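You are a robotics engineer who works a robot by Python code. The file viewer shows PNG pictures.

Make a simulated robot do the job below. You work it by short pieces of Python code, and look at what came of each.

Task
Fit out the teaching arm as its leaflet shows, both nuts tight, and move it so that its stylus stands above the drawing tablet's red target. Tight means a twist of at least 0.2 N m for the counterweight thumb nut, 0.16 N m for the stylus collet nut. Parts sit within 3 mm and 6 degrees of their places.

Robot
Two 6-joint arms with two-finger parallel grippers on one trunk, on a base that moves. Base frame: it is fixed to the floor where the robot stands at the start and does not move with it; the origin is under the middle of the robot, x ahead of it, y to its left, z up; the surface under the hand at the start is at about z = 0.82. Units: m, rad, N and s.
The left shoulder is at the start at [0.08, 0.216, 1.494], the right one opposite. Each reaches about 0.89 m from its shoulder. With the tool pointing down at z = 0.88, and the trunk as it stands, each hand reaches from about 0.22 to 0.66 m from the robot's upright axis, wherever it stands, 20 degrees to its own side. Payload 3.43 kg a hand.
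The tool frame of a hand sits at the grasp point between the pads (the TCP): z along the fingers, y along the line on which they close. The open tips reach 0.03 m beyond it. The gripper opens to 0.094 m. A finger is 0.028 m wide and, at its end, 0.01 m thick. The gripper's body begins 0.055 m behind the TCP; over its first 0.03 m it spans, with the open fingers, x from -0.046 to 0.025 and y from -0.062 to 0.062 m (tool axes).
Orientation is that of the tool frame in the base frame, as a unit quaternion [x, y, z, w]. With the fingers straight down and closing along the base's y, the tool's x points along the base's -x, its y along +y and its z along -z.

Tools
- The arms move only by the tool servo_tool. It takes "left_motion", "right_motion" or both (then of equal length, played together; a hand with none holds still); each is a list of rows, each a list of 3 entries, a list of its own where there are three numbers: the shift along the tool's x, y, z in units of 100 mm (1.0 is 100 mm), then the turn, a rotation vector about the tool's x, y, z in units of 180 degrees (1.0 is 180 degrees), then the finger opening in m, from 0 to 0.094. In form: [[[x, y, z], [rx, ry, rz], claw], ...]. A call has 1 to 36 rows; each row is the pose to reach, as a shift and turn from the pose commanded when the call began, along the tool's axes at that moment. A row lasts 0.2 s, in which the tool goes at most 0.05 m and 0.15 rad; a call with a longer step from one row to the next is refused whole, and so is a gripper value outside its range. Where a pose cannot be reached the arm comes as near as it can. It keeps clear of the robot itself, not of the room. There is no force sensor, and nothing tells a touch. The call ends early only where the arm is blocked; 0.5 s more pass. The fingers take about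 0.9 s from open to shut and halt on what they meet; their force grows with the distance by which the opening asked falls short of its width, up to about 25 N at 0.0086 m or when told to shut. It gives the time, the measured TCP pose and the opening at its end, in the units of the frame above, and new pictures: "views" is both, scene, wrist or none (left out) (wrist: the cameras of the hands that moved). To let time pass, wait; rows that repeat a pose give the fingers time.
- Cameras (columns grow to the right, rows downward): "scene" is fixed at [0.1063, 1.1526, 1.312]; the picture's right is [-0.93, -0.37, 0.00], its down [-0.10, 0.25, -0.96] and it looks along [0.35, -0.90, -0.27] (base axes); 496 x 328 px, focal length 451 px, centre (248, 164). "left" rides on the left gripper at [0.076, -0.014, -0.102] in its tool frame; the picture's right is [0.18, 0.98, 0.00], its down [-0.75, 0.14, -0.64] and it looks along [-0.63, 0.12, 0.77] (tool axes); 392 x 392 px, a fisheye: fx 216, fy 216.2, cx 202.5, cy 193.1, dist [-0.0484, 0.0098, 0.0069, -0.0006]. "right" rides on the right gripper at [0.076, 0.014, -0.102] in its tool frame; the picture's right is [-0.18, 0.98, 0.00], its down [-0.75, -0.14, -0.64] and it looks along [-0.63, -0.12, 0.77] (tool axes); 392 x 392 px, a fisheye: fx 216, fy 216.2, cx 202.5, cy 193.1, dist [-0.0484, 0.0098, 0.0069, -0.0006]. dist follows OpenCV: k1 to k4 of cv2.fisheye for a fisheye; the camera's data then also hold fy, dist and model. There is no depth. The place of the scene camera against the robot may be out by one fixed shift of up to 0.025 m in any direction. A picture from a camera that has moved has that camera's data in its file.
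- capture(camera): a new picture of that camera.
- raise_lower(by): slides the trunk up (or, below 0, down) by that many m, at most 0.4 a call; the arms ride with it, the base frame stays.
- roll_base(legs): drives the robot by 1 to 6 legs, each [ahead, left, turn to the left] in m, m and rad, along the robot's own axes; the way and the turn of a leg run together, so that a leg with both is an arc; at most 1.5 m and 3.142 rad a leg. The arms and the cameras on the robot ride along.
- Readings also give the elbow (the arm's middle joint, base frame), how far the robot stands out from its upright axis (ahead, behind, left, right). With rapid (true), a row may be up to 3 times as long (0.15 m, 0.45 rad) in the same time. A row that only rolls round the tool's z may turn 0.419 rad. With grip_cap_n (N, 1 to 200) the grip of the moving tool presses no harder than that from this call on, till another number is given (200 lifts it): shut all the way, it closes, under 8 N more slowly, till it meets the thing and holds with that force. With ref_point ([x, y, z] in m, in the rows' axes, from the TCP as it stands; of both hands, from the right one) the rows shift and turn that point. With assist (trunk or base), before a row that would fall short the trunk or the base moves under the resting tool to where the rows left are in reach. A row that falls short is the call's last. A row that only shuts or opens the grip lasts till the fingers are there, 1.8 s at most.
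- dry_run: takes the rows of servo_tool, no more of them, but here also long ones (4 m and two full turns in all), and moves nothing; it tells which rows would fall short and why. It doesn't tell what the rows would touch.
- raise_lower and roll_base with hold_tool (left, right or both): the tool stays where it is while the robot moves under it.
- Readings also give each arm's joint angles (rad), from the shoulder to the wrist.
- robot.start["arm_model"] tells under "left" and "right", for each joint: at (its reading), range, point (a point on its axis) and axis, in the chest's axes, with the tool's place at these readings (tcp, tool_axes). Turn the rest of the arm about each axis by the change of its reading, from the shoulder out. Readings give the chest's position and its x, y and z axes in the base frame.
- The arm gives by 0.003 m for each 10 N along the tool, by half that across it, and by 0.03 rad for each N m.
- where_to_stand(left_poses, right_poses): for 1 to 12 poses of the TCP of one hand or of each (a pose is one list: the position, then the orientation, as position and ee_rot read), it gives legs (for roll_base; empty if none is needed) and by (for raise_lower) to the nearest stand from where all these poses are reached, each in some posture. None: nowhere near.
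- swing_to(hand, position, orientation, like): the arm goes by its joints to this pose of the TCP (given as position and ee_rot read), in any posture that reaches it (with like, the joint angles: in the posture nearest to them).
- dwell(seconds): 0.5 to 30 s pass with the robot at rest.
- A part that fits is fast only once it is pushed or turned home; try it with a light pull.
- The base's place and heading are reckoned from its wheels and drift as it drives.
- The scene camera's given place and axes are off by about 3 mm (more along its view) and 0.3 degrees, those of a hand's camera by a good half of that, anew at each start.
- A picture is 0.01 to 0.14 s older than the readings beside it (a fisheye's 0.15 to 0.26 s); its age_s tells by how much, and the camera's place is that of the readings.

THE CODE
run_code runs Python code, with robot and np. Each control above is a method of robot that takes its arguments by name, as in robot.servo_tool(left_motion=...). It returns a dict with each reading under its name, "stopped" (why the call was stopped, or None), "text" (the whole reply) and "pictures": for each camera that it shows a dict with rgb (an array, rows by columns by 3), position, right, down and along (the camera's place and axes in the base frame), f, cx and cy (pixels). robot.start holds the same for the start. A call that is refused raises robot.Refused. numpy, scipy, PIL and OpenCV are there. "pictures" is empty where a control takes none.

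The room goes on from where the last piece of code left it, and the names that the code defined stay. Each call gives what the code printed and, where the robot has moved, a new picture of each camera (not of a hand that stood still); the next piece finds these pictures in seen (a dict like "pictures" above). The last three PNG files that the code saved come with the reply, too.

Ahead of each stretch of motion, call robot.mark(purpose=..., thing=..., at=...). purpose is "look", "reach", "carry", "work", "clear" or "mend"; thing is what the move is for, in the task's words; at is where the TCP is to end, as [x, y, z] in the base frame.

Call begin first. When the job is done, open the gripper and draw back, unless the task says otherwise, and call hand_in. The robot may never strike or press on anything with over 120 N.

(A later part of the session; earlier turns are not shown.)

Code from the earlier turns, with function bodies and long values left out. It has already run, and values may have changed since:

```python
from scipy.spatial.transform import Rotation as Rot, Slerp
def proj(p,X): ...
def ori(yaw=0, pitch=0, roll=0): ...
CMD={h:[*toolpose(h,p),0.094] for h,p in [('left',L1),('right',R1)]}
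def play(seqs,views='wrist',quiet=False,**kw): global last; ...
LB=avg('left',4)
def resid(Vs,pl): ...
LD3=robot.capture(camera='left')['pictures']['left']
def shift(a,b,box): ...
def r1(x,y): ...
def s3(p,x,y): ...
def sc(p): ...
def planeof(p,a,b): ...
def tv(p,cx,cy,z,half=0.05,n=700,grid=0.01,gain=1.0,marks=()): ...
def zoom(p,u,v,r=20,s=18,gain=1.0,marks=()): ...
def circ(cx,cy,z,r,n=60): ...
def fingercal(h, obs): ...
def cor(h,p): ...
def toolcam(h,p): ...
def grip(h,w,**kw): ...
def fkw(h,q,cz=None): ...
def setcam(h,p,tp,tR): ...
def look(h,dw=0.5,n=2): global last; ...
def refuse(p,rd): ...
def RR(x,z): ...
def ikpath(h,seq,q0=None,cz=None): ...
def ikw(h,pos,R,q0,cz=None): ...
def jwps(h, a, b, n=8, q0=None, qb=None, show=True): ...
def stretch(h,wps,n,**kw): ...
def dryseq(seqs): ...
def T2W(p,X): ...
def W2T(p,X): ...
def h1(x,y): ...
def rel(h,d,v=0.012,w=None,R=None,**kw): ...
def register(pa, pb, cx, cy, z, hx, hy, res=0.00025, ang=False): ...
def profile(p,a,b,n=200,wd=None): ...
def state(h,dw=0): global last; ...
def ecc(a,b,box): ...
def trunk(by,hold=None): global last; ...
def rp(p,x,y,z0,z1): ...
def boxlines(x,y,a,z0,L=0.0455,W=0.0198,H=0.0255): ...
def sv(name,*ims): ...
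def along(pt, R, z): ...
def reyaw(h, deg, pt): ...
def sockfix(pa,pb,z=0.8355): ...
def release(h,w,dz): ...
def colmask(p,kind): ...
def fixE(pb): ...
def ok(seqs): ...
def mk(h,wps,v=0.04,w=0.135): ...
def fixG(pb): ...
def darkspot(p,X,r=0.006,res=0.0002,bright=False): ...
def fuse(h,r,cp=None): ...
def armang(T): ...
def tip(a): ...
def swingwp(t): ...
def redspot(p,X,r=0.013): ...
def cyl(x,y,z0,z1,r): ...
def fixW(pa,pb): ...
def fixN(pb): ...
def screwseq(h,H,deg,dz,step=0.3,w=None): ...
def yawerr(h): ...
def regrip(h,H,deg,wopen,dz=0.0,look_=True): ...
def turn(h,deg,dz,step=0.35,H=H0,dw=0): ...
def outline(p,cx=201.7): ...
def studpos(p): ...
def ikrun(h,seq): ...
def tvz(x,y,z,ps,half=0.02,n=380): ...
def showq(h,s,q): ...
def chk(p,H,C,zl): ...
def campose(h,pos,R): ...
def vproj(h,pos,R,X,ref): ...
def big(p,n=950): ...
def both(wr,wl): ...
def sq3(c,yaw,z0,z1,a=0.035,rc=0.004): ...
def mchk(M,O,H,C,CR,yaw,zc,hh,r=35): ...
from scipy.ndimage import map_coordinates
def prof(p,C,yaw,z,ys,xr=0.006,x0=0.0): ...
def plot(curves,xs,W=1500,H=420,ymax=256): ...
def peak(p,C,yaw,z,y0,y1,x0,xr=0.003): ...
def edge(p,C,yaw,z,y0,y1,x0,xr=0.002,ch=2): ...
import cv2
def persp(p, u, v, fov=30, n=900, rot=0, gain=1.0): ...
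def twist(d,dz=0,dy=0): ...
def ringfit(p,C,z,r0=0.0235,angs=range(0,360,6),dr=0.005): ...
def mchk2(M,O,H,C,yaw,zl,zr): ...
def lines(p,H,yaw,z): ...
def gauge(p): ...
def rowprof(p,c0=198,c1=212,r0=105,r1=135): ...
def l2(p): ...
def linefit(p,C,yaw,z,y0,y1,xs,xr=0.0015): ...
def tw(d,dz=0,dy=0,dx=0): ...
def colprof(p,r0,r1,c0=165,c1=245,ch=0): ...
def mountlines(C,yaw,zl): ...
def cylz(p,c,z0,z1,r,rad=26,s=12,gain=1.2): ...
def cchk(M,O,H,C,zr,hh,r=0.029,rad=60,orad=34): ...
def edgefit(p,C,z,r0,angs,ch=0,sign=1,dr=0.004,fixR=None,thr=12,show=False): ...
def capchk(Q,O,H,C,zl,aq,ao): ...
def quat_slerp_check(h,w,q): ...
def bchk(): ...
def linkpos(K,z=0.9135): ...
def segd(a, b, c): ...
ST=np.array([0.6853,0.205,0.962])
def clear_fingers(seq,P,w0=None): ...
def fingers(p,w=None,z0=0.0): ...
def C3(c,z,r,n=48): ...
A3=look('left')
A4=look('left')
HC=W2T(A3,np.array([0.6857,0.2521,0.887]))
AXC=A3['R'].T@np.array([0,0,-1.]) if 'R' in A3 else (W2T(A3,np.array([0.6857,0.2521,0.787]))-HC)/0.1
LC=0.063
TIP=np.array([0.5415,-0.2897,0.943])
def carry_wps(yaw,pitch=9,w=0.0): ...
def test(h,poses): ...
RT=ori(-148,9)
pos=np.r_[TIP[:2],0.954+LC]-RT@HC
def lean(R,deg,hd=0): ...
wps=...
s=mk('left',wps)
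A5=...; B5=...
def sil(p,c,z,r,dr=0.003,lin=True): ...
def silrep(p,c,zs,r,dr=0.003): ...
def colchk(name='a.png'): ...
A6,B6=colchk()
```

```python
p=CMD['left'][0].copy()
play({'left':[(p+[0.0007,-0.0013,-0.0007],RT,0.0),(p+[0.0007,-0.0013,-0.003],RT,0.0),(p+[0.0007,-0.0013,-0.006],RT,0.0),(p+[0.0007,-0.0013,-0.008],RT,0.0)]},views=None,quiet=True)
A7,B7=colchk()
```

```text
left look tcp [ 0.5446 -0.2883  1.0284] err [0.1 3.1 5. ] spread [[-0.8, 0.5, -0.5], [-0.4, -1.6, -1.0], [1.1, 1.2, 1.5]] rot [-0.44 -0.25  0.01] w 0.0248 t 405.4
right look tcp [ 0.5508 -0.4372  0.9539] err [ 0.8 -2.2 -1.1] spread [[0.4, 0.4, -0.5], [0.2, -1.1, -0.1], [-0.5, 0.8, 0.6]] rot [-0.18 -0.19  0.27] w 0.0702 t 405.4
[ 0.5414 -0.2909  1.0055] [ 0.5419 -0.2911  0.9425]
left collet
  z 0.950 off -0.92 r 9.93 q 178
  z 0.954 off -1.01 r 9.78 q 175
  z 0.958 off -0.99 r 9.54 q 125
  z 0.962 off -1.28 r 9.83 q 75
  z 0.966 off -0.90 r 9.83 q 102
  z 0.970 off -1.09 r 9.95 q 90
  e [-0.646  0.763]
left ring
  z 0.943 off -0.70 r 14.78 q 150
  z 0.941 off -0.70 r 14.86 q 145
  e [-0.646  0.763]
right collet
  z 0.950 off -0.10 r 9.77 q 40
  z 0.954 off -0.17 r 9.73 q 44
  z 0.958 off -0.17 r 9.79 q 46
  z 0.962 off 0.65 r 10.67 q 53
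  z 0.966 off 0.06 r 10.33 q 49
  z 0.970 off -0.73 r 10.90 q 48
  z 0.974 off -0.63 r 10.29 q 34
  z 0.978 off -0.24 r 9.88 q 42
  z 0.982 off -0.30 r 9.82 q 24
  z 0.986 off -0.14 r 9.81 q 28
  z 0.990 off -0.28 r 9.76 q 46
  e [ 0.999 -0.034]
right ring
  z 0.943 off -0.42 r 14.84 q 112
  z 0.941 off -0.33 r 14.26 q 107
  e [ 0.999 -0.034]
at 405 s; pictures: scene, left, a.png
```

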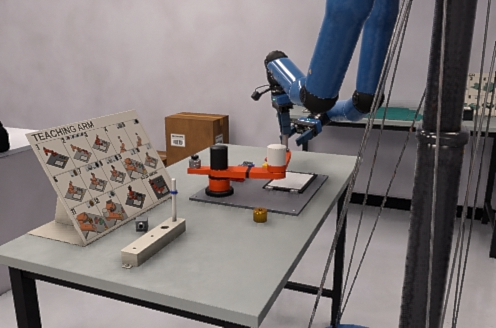

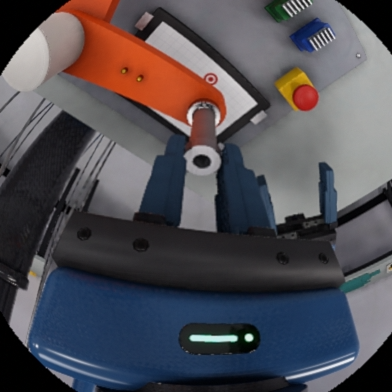

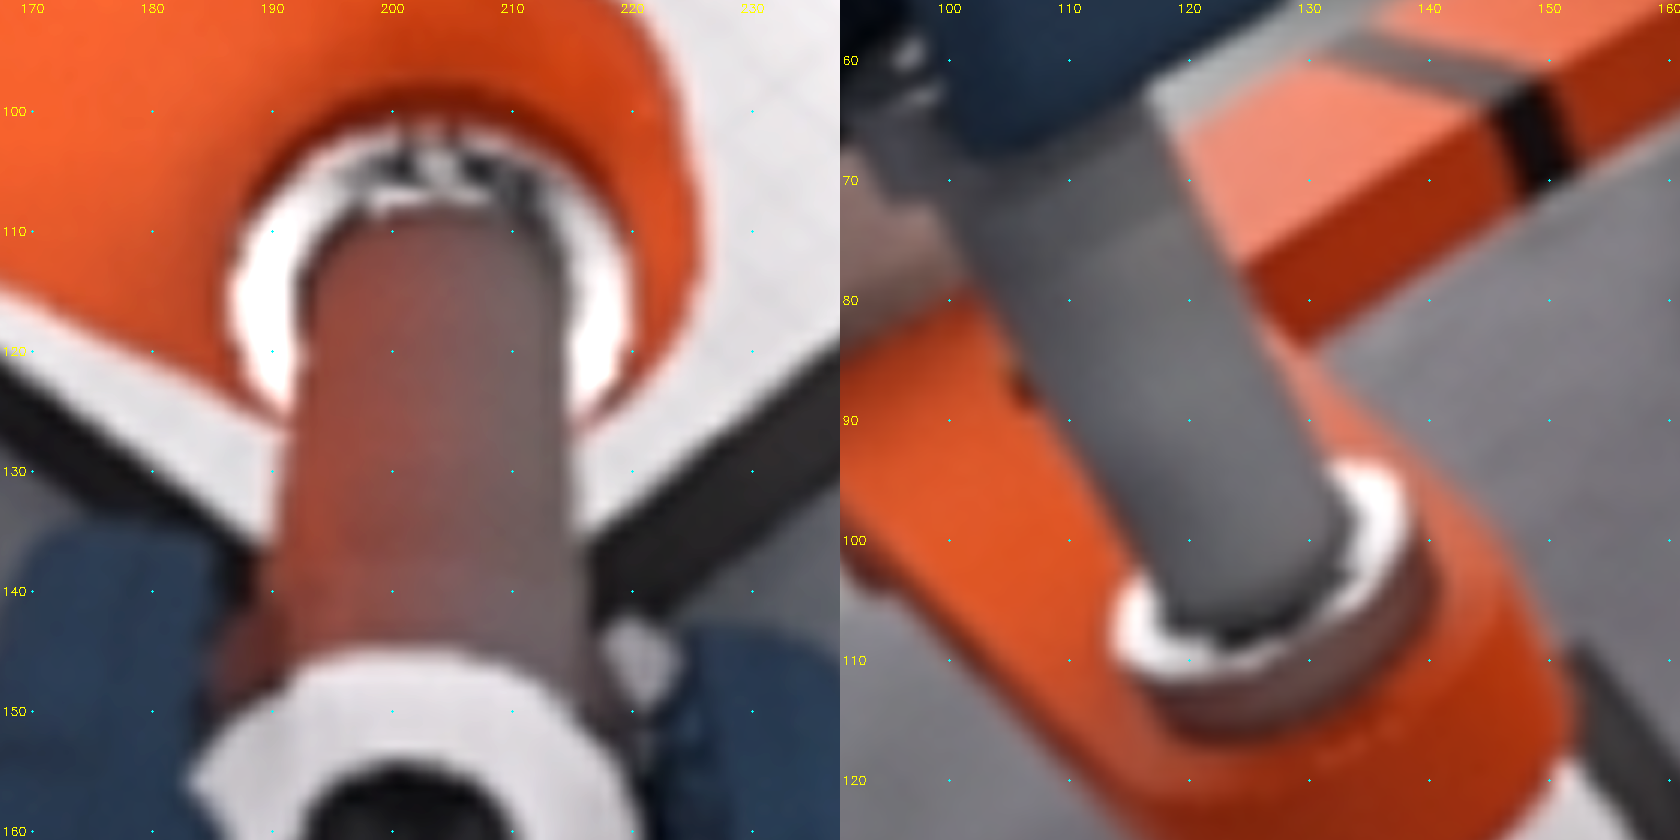

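```python
def holeintool(A):
    top=T2W(A,HC); r=edgefit(A,top,top[2],0.0058,range(0,360,10),1,1,0.002); return (W2T(A,np.r_[r[0],top[2]])*1e3).round(2),r[1]
for A in (A3,A4,A5,A6,A7): print(holeintool(A))
p=CMD['left'][0].copy()
play({'left':[(p+[0,0,0.0015],RT,0.0),(p+[-0.0002,0,0.0028],RT,0.0),(p+[-0.0005,0,0.003],RT,0.0)]},views=None,quiet=True)
A8,B8=colchk(); print(holeintool(A8))
```

```text
(array([-0.47,  0.13, 23.27]), np.float64(0.0058))
(array([-0.65,  0.26, 23.3 ]), np.float64(0.0059))
(array([-0.72,  0.24, 23.31]), np.float64(0.006))
(array([-0.79,  0.28, 23.32]), np.float64(0.006))
(array([-0.81,  0.22, 23.33]), np.float64(0.006))
left look tcp [ 0.5437 -0.2888  1.0289] err [-0.3  2.6  2.5] spread [[-0.5, 1.0, -0.4], [-0.0, -1.3, -0.2], [0.5, 0.3, 0.6]] rot [-0.04 -0.38  0.16] w 0.0248 t 406.6
right look tcp [ 0.5512 -0.4377  0.9544] err [ 1.2 -2.7 -0.6] spread [[0.8, -0.1, 0.2], [-0.6, 0.0, -0.1], [-0.2, 0.0, -0.1]] rot [-0.15 -0.17  0.24] w 0.0702 t 406.6
[ 0.5406 -0.2912  1.006 ] [ 0.5412 -0.291   0.943 ]
left collet
  z 0.951 off -0.44 r 9.95 q 157
  z 0.955 off -0.59 r 9.71 q 156
  z 0.959 off -0.55 r 9.56 q 133
  z 0.963 off -1.14 r 9.92 q 82
  z 0.967 off -0.73 r 9.85 q 86
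  z 0.971 off -0.68 r 9.84 q 88
  e [-0.647  0.763]
left ring
  z 0.943 off -0.23 r 14.78 q 145
  z 0.941 off -0.34 r 14.71 q 125
  e [-0.647  0.763]
right collet
  z 0.951 off -0.31 r 9.88 q 42
  z 0.955 off -0.38 r 9.83 q 42
  z 0.959 off -0.37 r 9.83 q 45
  z 0.963 off 0.52 r 10.85 q 47
  z 0.967 off 0.00 r 10.23 q 45
  z 0.971 off -0.76 r 10.79 q 46
  z 0.975 off -1.02 r 10.39 q 42
  z 0.979 off -0.50 r 10.00 q 36
  z 0.983 off -0.69 r 9.93 q 23
  z 0.987 off -0.61 r 9.88 q 23
  z 0.991 off -0.70 r 9.81 q 40
  e [ 0.999 -0.033]
right ring
  z 0.943 off -0.38 r 14.58 q 104
  z 0.941 off -0.38 r 14.42 q 104
  e [ 0.999 -0.033]
(array([-0.92,  0.28, 23.34]), np.float64(0.0061))
at 407 s; pictures: scene, a.png
```

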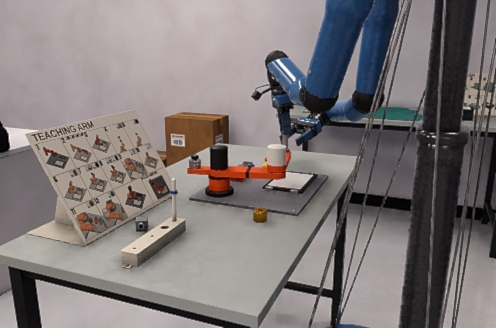

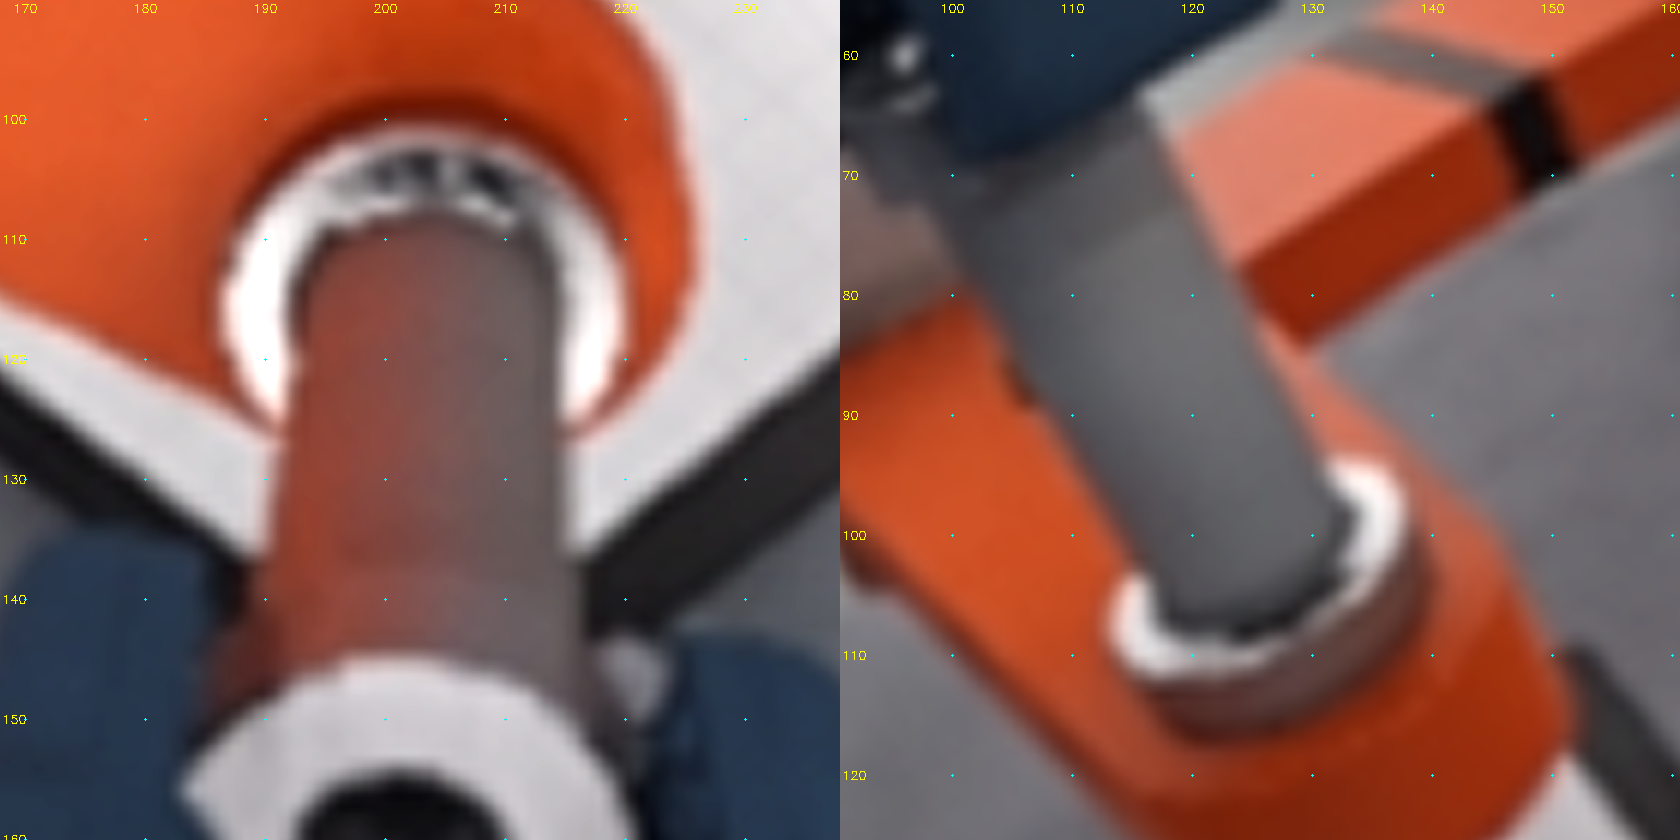

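```python
A9=look('left',0,8); B9=look('right',0,8)
T9=np.array([0.5413,-0.2905,0.943])
def side(p,c,z0,z1,half=0.02,res=0.00005,gain=1.0):
    c=np.array(c[:2],float); d=c-p['position'][:2]; e=np.array([d[1],-d[0]])/np.linalg.norm(d)
    ss=np.arange(-half,half,res); zs=np.arange(z1,z0,-res)
    X=np.stack(np.broadcast_arrays(c[0]+e[0]*ss[None,:],c[1]+e[1]*ss[None,:],zs[:,None]),-1); uv=proj(p,X).astype(np.float32)
    im=np.clip(cv2.remap(p['rgb'],uv[...,0],uv[...,1],cv2.INTER_CUBIC)*float(gain),0,255).astype(np.uint8)
    for z in np.arange(np.ceil(z0/0.005),z1/0.005)*0.005:
        j=int((z1-z)/res); cv2.putText(im,'%.0f'%(z*1e3),(2,j+4),0,0.4,(255,255,0),1)
        for s in np.arange(-np.floor(half/0.005),half/0.005)*0.005: cv2.circle(im,(int(round((s+half)/res)),j),1,(0,255,255),-1)
    return im
sv('a.png',side(B5,(0.5422,-0.288),0.93,0.975,gain=1.4),side(B9,T9,0.93,0.975,gain=1.4))
sv('b.png',tv(A9,0.5417,-0.2905,0.943,0.02,800,0.005,1.0),tv(B9,0.5412,-0.2898,0.943,0.02,800,0.005,1.0))
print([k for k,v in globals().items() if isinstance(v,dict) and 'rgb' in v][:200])
```

```text
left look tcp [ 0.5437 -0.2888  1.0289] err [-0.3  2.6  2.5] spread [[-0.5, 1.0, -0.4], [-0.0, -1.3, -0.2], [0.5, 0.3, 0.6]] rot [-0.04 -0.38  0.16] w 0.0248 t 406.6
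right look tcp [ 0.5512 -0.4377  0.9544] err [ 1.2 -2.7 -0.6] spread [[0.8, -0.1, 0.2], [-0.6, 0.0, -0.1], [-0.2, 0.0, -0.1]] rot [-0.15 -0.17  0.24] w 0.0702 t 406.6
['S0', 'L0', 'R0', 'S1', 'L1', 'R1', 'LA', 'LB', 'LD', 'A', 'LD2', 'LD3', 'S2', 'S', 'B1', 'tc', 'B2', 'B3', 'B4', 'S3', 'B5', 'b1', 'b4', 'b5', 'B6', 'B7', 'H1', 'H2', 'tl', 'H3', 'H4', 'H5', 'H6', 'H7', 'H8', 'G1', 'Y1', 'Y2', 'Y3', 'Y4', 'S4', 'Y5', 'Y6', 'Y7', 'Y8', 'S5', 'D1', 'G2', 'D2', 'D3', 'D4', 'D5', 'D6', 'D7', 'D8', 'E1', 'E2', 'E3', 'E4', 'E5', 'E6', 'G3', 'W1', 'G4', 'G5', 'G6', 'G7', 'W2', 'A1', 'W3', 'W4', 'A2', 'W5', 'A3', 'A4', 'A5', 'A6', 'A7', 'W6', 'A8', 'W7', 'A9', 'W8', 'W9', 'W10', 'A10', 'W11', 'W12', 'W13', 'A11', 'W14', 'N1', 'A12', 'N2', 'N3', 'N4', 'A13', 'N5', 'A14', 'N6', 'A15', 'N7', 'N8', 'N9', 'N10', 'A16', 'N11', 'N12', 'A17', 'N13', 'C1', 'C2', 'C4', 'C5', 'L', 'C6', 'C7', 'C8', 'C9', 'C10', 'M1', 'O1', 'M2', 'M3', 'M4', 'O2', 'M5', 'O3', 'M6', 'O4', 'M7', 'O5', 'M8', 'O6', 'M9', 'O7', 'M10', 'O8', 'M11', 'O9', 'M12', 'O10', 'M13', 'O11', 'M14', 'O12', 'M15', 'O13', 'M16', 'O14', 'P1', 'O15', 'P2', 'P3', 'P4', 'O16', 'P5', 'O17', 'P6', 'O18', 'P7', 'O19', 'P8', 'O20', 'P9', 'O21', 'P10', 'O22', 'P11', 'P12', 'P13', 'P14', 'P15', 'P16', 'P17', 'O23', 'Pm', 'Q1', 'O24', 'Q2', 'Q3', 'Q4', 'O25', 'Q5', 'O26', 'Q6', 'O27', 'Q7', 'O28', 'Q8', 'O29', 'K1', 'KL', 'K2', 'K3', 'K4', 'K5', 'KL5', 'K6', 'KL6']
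at 407 s; pictures: a.png, b.png
```

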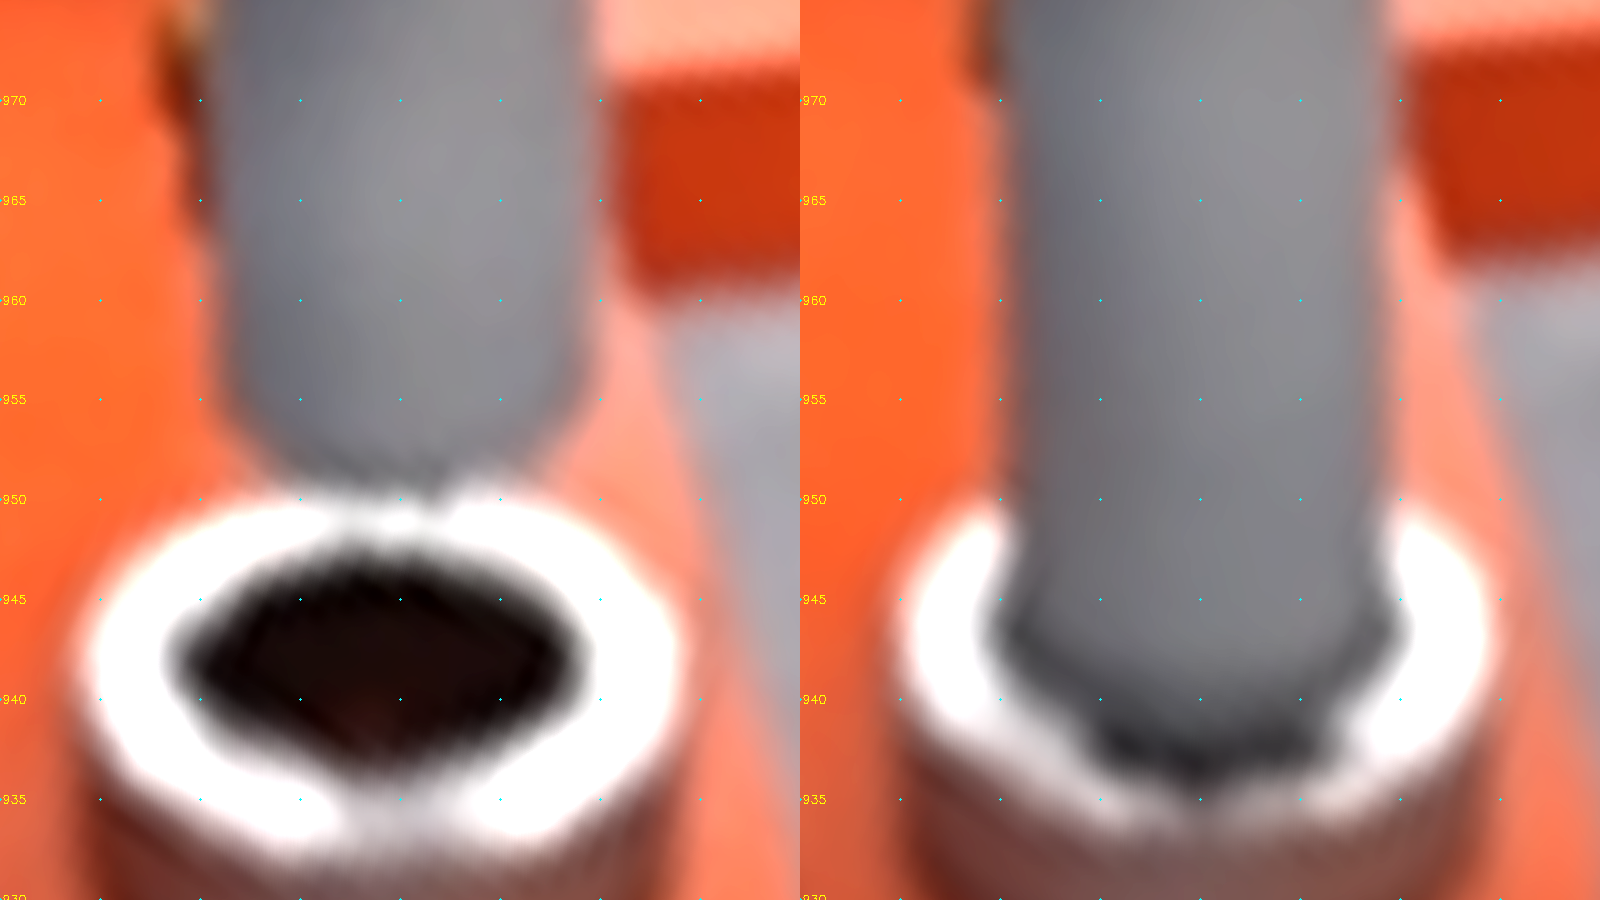

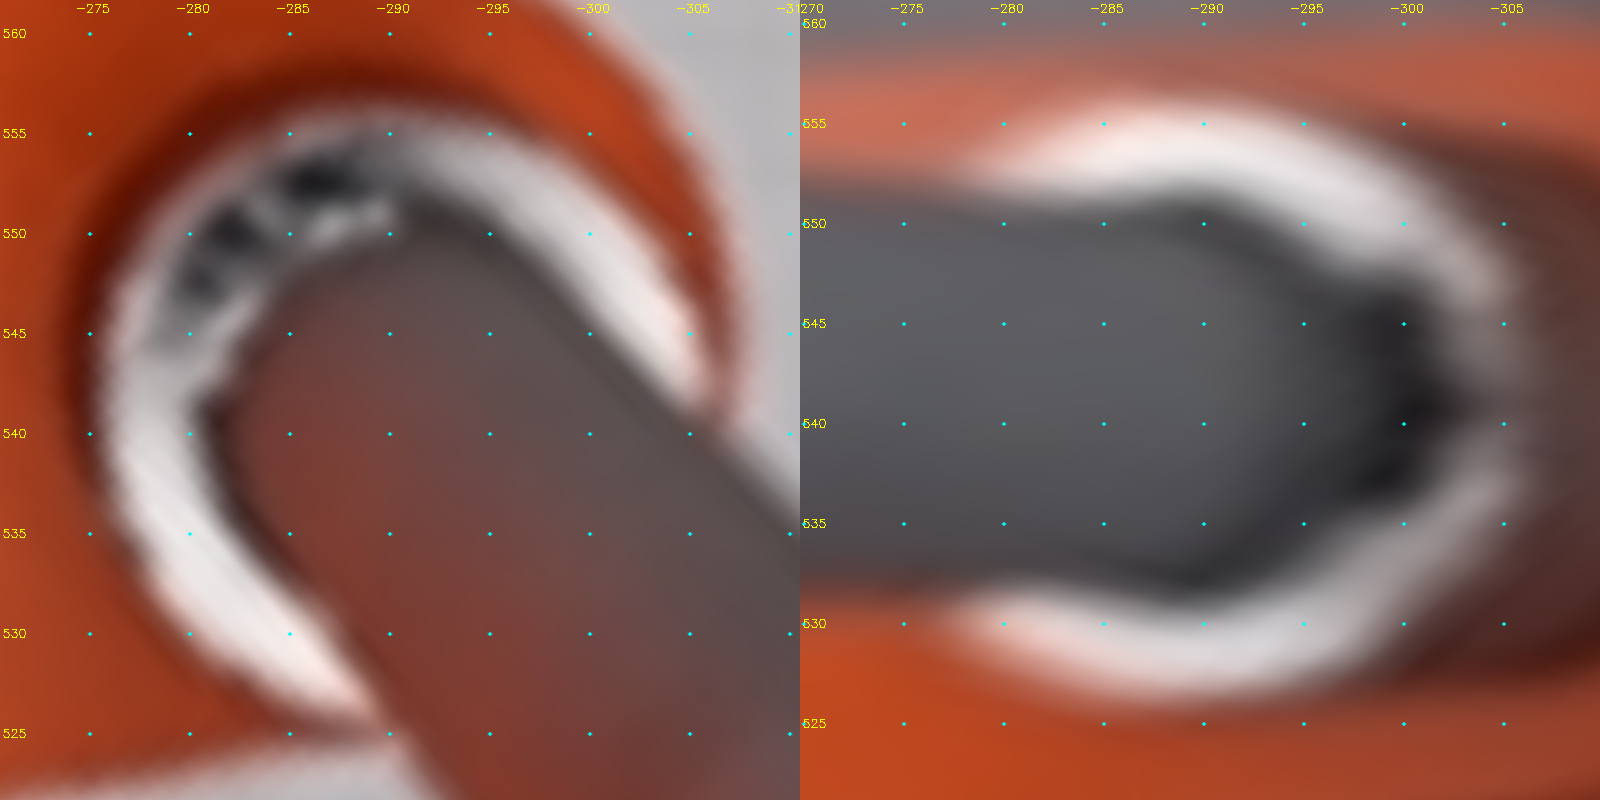

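```python
p=CMD['left'][0].copy(); PC0=p.copy()
play({'left':[(p+[-0.0003,0.0003,0.0007],RT,0.0),(p+[-0.0007,0.0008,0.0008],RT,0.0)]},views=None,quiet=True)
def colq():
    A=look('left',0.5,3); B=look('right',0,3); bot=T2W(A,HC+AXC*LC)
    zs=np.array([0.951,0.953,0.955,0.957])
    l=np.median([sil(A,TIP,z,0.0098,0.0025)[0] for z in zs])-np.mean([sil(A,TIP,z,0.0148)[0] for z in (0.943,0.942)])
    r=np.median([sil(B,TIP,z,0.0098,0.0025)[0] for z in zs])-np.mean([sil(B,TIP,z,0.0148)[0] for z in (0.943,0.942)])
    E=np.array([sil(A,TIP,0.95,0.01)[3],sil(B,TIP,0.95,0.01)[3]])
    print('bot',bot.round(4),'l,r',round(l*1e3,2),round(r*1e3,2),'offset',(np.linalg.solve(E,[l,r])*1e3).round(2),'ring x',round(sil(B,TIP,0.943,0.0148)[0]*1e3,2))
    sv('b.png',tv(A,0.5417,-0.2905,0.943,0.02,600,0.005,1.0),side(B,T9,0.93,0.96,gain=1.4))
    return A,B
A10,B10=colq()
```

```text
left look tcp [ 0.5431 -0.2877  1.0267] err [-0.1  2.9 -0.5] spread [[0.6, -0.3, -0.2], [-1.0, -0.6, -0.6], [0.4, 1.0, 0.8]] rot [-0.3  -0.25  0.11] w 0.0248 t 408.1
right look tcp [ 0.5515 -0.4373  0.9536] err [ 1.5 -2.3 -1.4] spread [[1.4, 1.1, -0.4], [-1.0, -0.3, 0.1], [-0.4, -0.8, 0.3]] rot [-0.11 -0.16  0.26] w 0.0702 t 408.1
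bot [ 0.5405 -0.2903  0.9408] l,r 0.71 -0.99 offset [-0.99  0.08] ring x 1.03
at 408 s; pictures: scene, b.png
```

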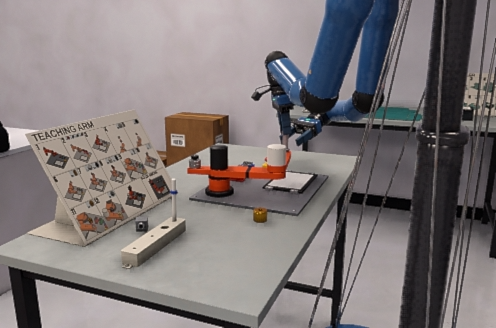

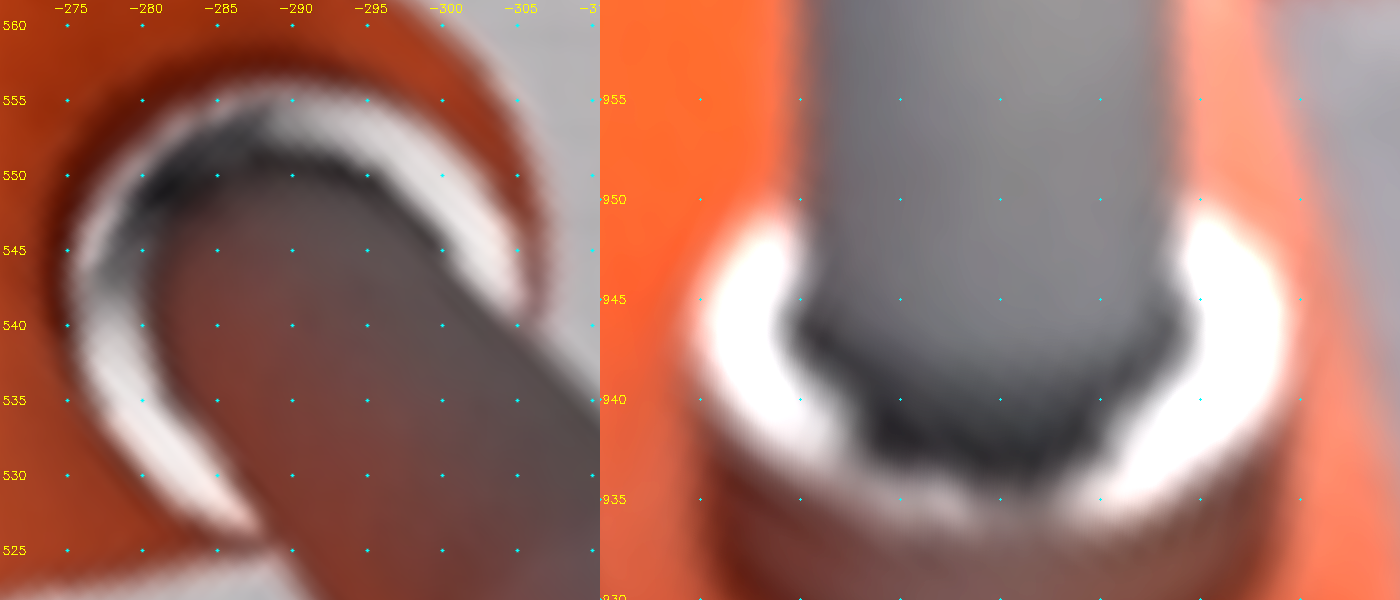

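```python
rel('left',[0.0005,-0.0002,-0.016],v=0.006); state('left',0)
```

```text
left cmd [ 0.5437 -0.2908  1.0112] at [ 0.5426 -0.2871  1.0103] err [-1.1  3.7 -0.9] rot [-0.31 -0.17  0.09] w 0.0248 t 409.2
at 409 s; pictures: scene, left
```

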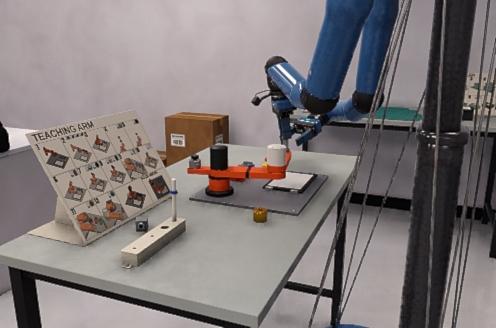

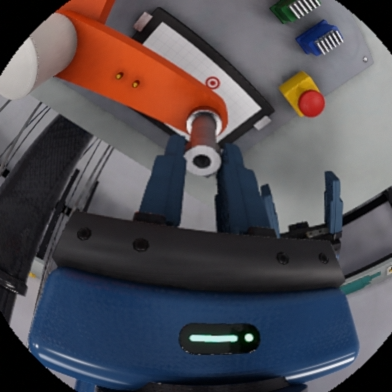

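```python
rel('left',[0.0012,-0.0012,-0.0355],v=0.01)
A11=look('left'); B11=look('right',0); top=T2W(A11,HC); print(top, holeintool(A11))
sv('a.png',zoom(A11,202,150,45,9,1.1),side(B11,T9,0.88,0.975,0.03,0.0001,gain=1.3))
```

```text
left look tcp [ 0.5432 -0.2885  0.9767] err [-1.7  3.5  1. ] spread [[-0.3, 0.2, -0.1], [-0.8, -0.8, -0.5], [1.1, 0.6, 0.6]] rot [ 0.07 -0.14  0.06] w 0.0248 t 411.0
right look tcp [ 0.5514 -0.4373  0.9536] err [ 1.4 -2.3 -1.4] spread [[1.4, 0.7, -0.8], [-0.9, -0.4, 0.3], [-0.5, -0.3, 0.5]] rot [-0.15 -0.17  0.24] w 0.0702 t 411.0
[ 0.54003476 -0.29089132  0.95377943] (array([-0.85,  0.27, 23.33]), np.float64(0.0061))
at 411 s; pictures: scene, left, a.png
```

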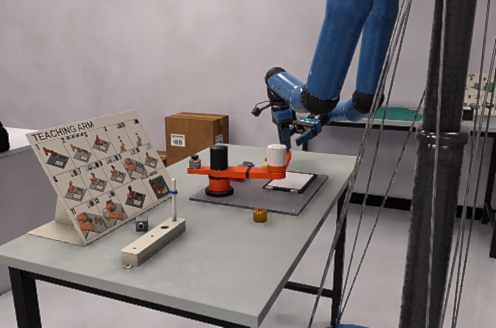

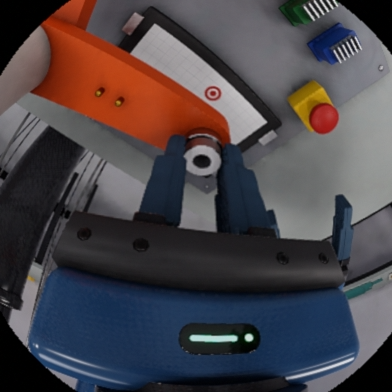

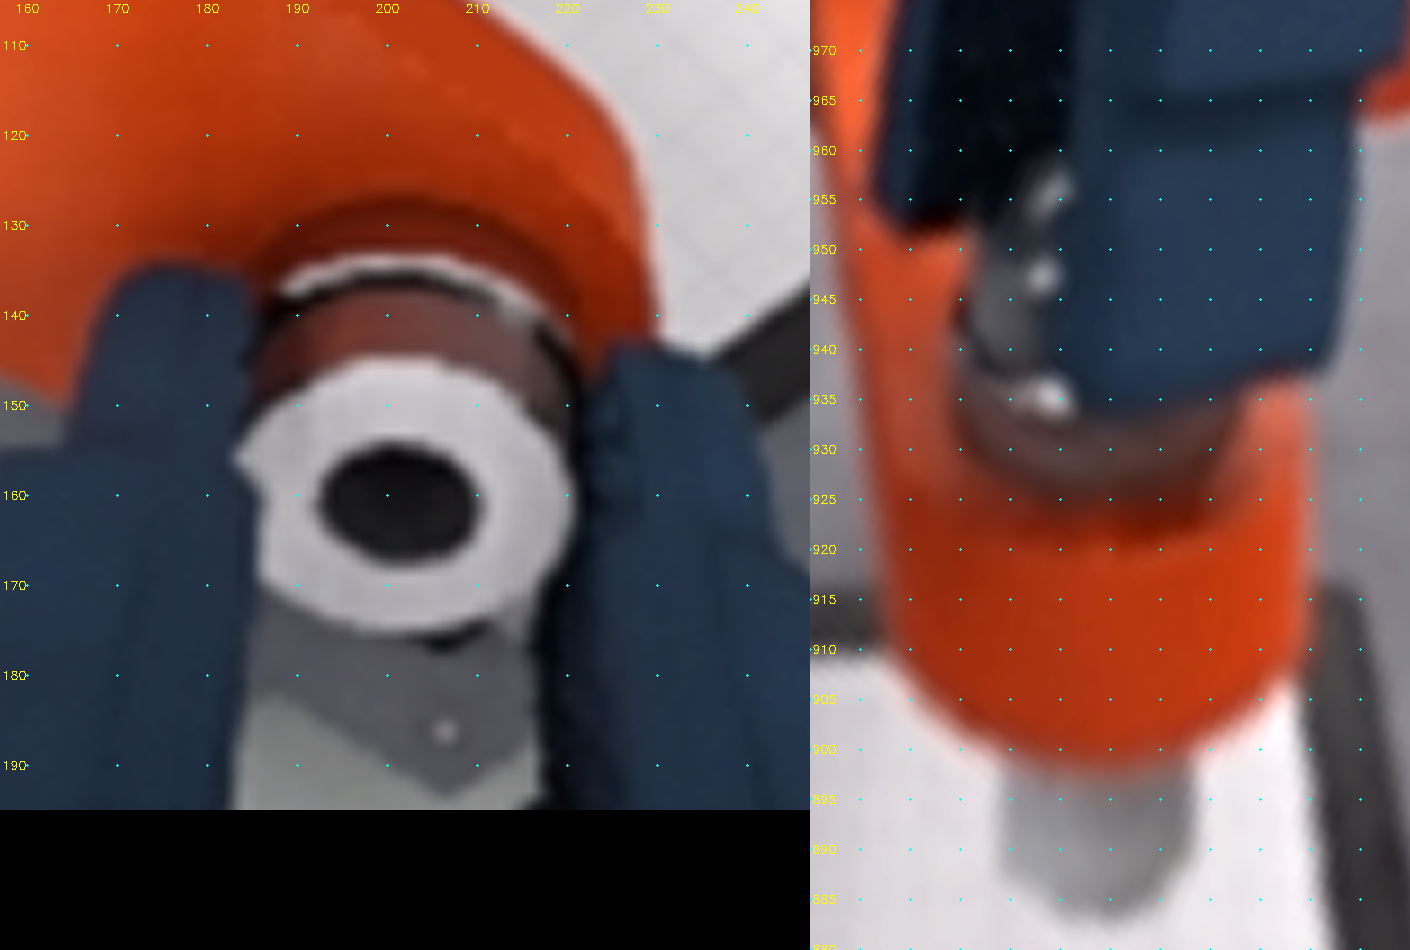

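```python
robot.mark(purpose='work',thing='silver collet',at=[0.543,-0.2885,0.974])
rel('left',[0,0,-0.008],v=0.003)
A12=look('left'); B12=look('right',0); top=T2W(A12,HC); print(top, holeintool(A12))
sv('a.png',zoom(A12,202,150,45,9,1.1),side(B11,T9,0.87,0.965,0.025,0.0001,gain=1.3),side(B12,T9,0.87,0.965,0.025,0.0001,gain=1.3))
```

```text
left look tcp [ 0.5449 -0.2897  0.9755] err [0.  2.3 7.7] spread [[-1.0, 0.5, 1.1], [-0.1, -1.0, -1.5], [1.1, 0.5, 0.4]] rot [-0.36 -0.21  0.12] w 0.025 t 412.5
right look tcp [ 0.5509 -0.4376  0.9536] err [ 0.9 -2.6 -1.4] spread [[-0.0, -0.2, -0.7], [-0.3, -0.1, -0.6], [0.3, 0.2, 1.3]] rot [-0.18 -0.26  0.3 ] w 0.0702 t 412.5
[ 0.54179352 -0.29224622  0.95254449] (array([-1.55,  0.35, 23.44]), np.float64(0.0061))
at 413 s; pictures: scene, a.png
```

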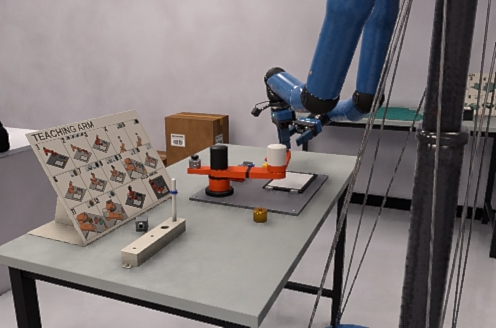

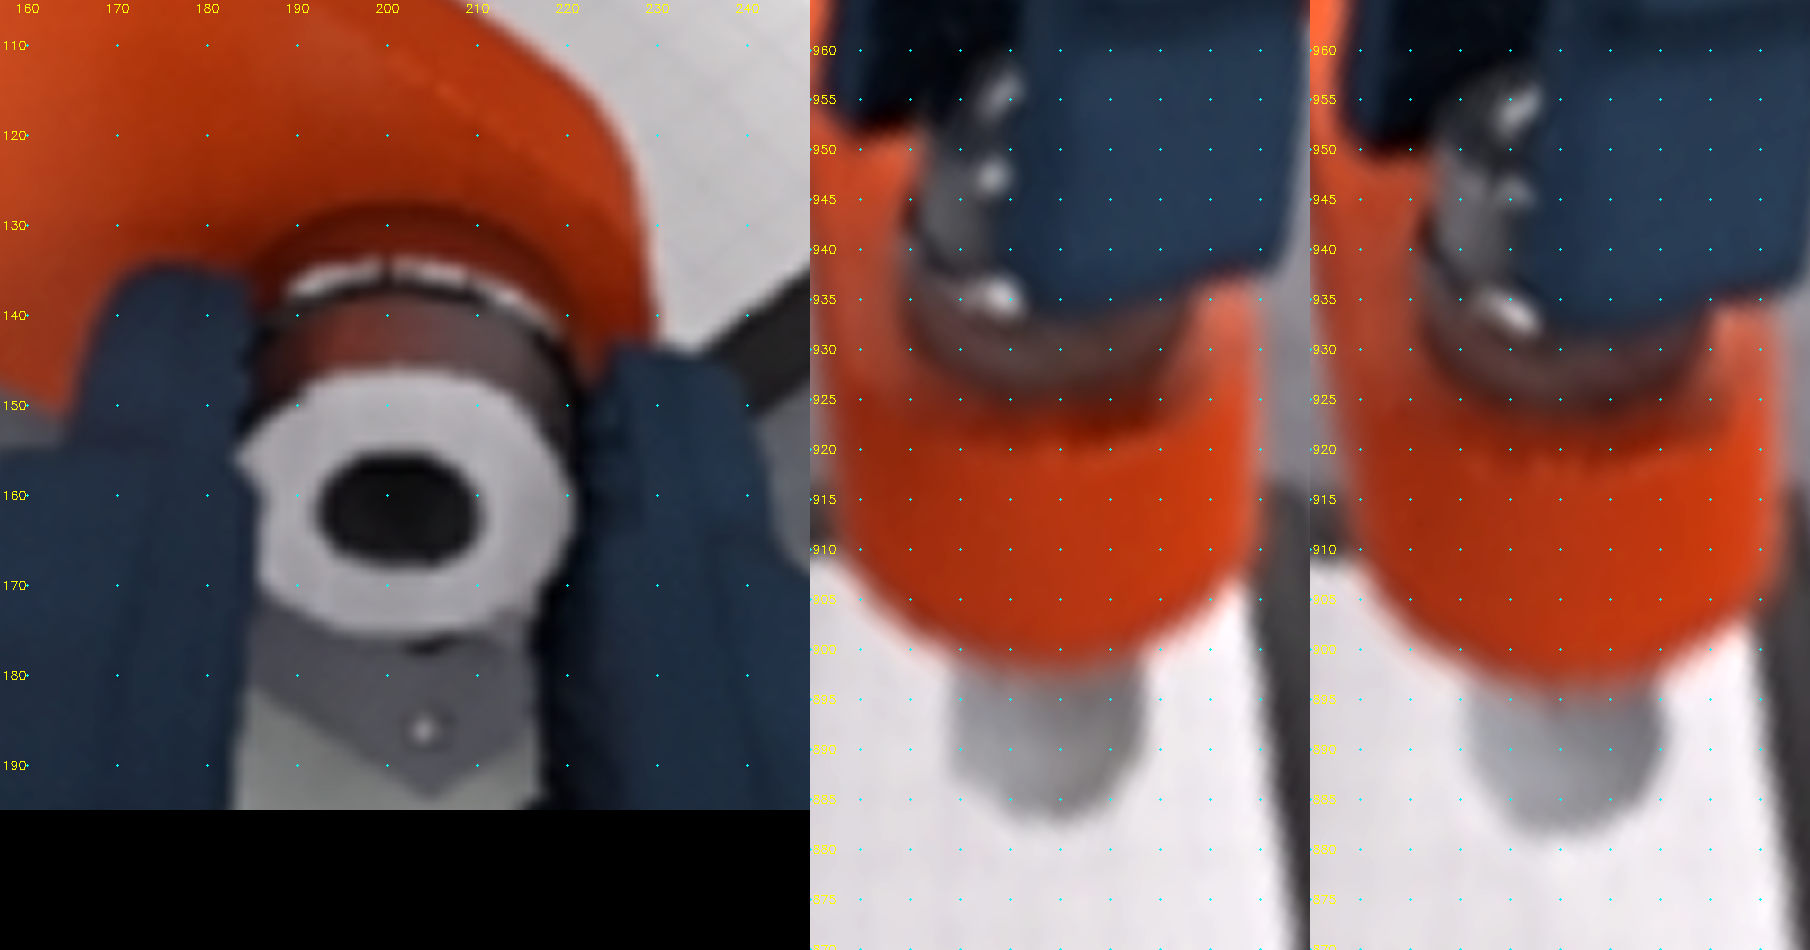

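```python
rel('left',[0.0,0,0.0115],v=0.005)
A13=look('left'); B13=look('right',0); top=T2W(A13,HC); print(top, holeintool(A13))
sv('a.png',zoom(A13,202,150,45,9,1.1),side(B12,T9,0.87,0.965,0.025,0.0001,gain=1.3),side(B13,T9,0.87,0.965,0.025,0.0001,gain=1.3))
```

```text
left look tcp [ 0.5445 -0.2887  0.9796] err [-0.5  3.3  0.4] spread [[0.0, 0.4, 0.5], [-0.4, -0.2, -0.2], [0.4, -0.3, -0.4]] rot [-0.15 -0.2   0.1 ] w 0.025 t 414.1
right look tcp [ 0.5513 -0.4374  0.954 ] err [ 1.3 -2.4 -1. ] spread [[1.0, 0.3, -0.1], [-0.6, -0.2, 0.0], [-0.4, -0.1, 0.1]] rot [-0.14 -0.18  0.27] w 0.0702 t 414.1
[ 0.54133402 -0.29118132  0.9566521 ] (array([-1.53,  0.44, 23.44]), np.float64(0.0061))
at 414 s; pictures: scene, left, a.png
```

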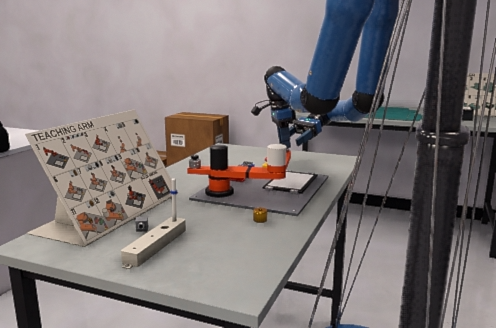

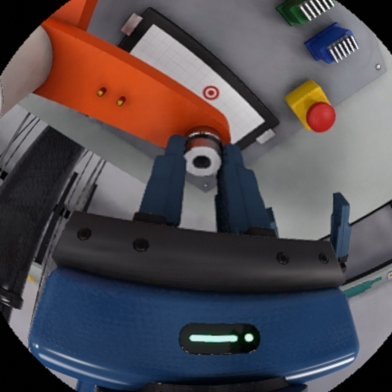

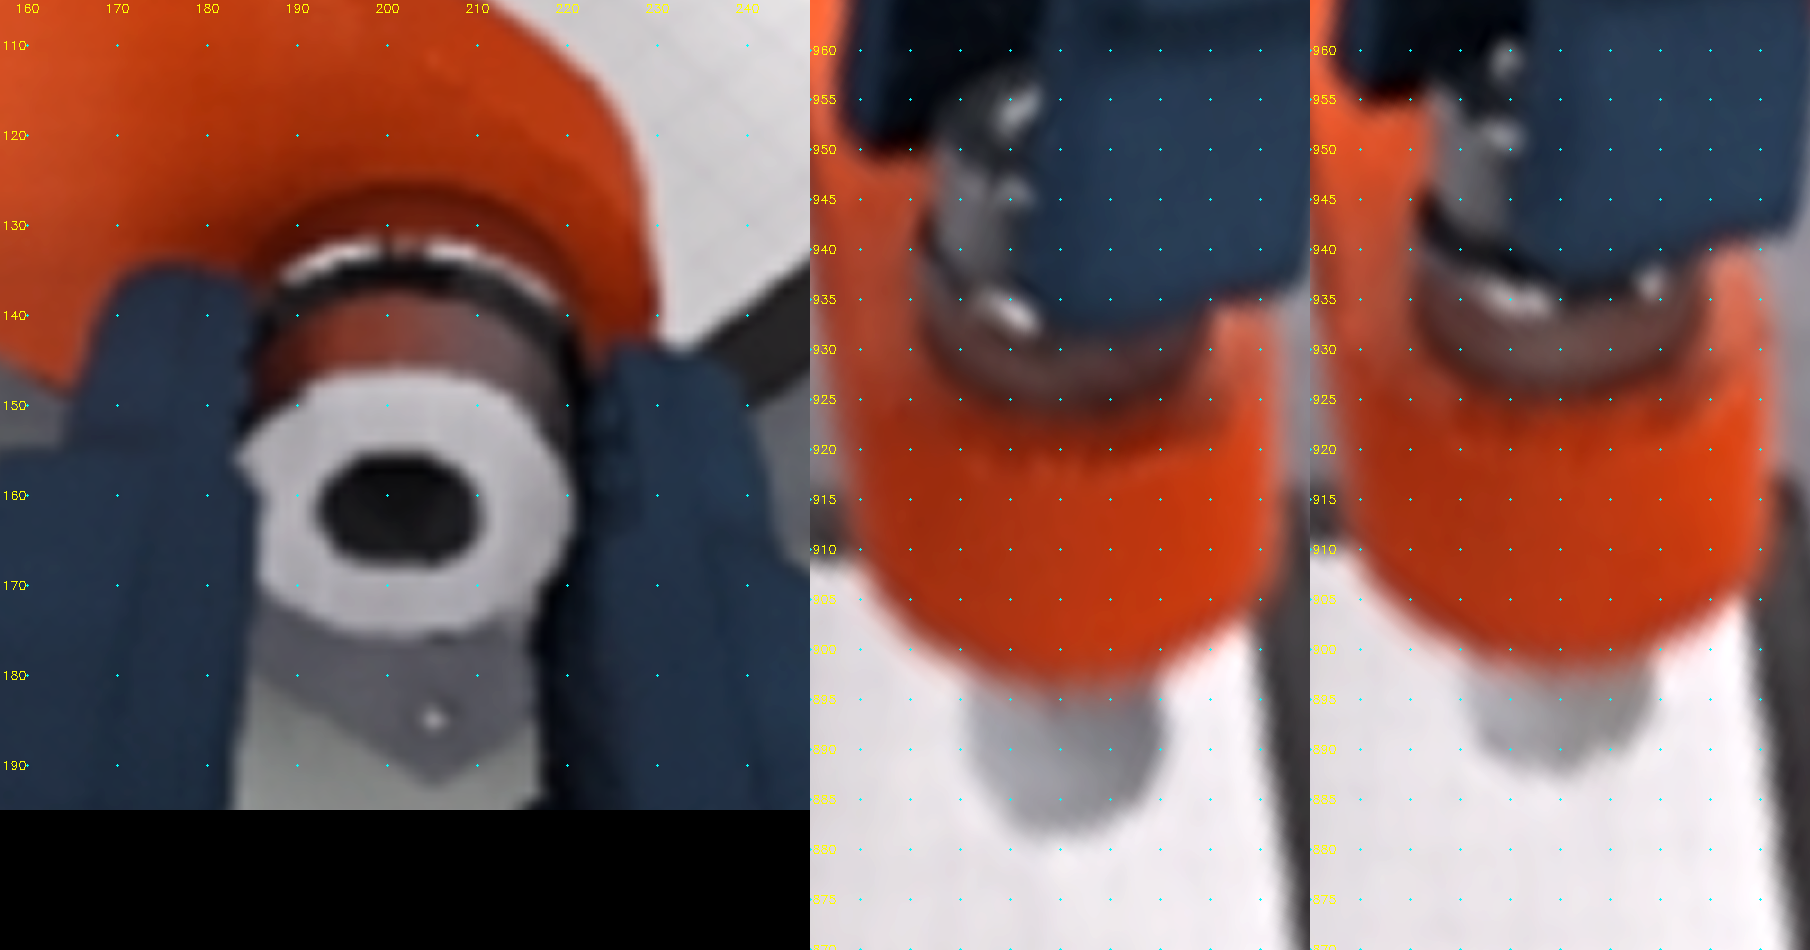

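```python
sv('a.png',big(LD3),big(LB))
```

```text
at 414 s; pictures: a.png
```

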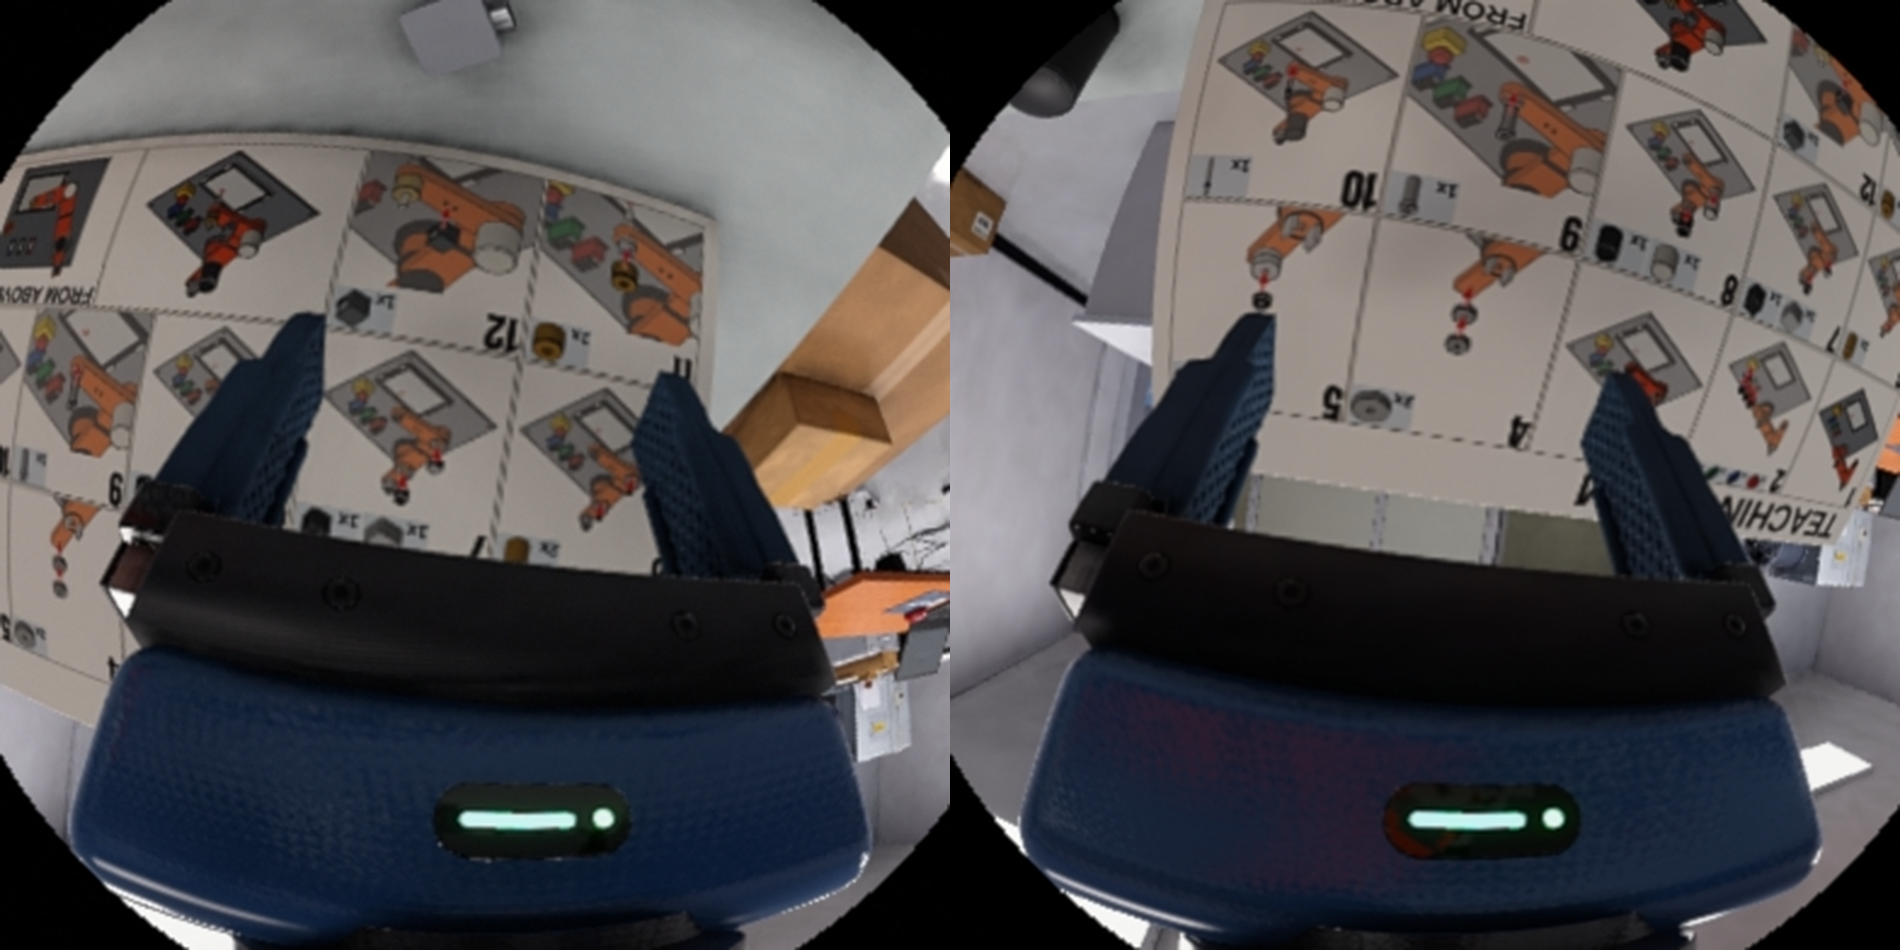

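```python
k=392/950
sv('a.png',persp(LB,(1500-950)*k,130*k,26,900,0,1.5),persp(LB,(1295-950)*k,110*k,24,900,0,1.5))
sv('b.png',persp(LD3,620*k,275*k,26,900,0,1.6),persp(LD3,440*k,240*k,26,900,0,1.6))
sv('c.png',persp(LD3,230*k,225*k,24,900,0,1.6),persp(LD3,65*k,230*k,20,900,0,1.6))
```

```text
at 414 s; pictures: a.png, b.png, c.png
```

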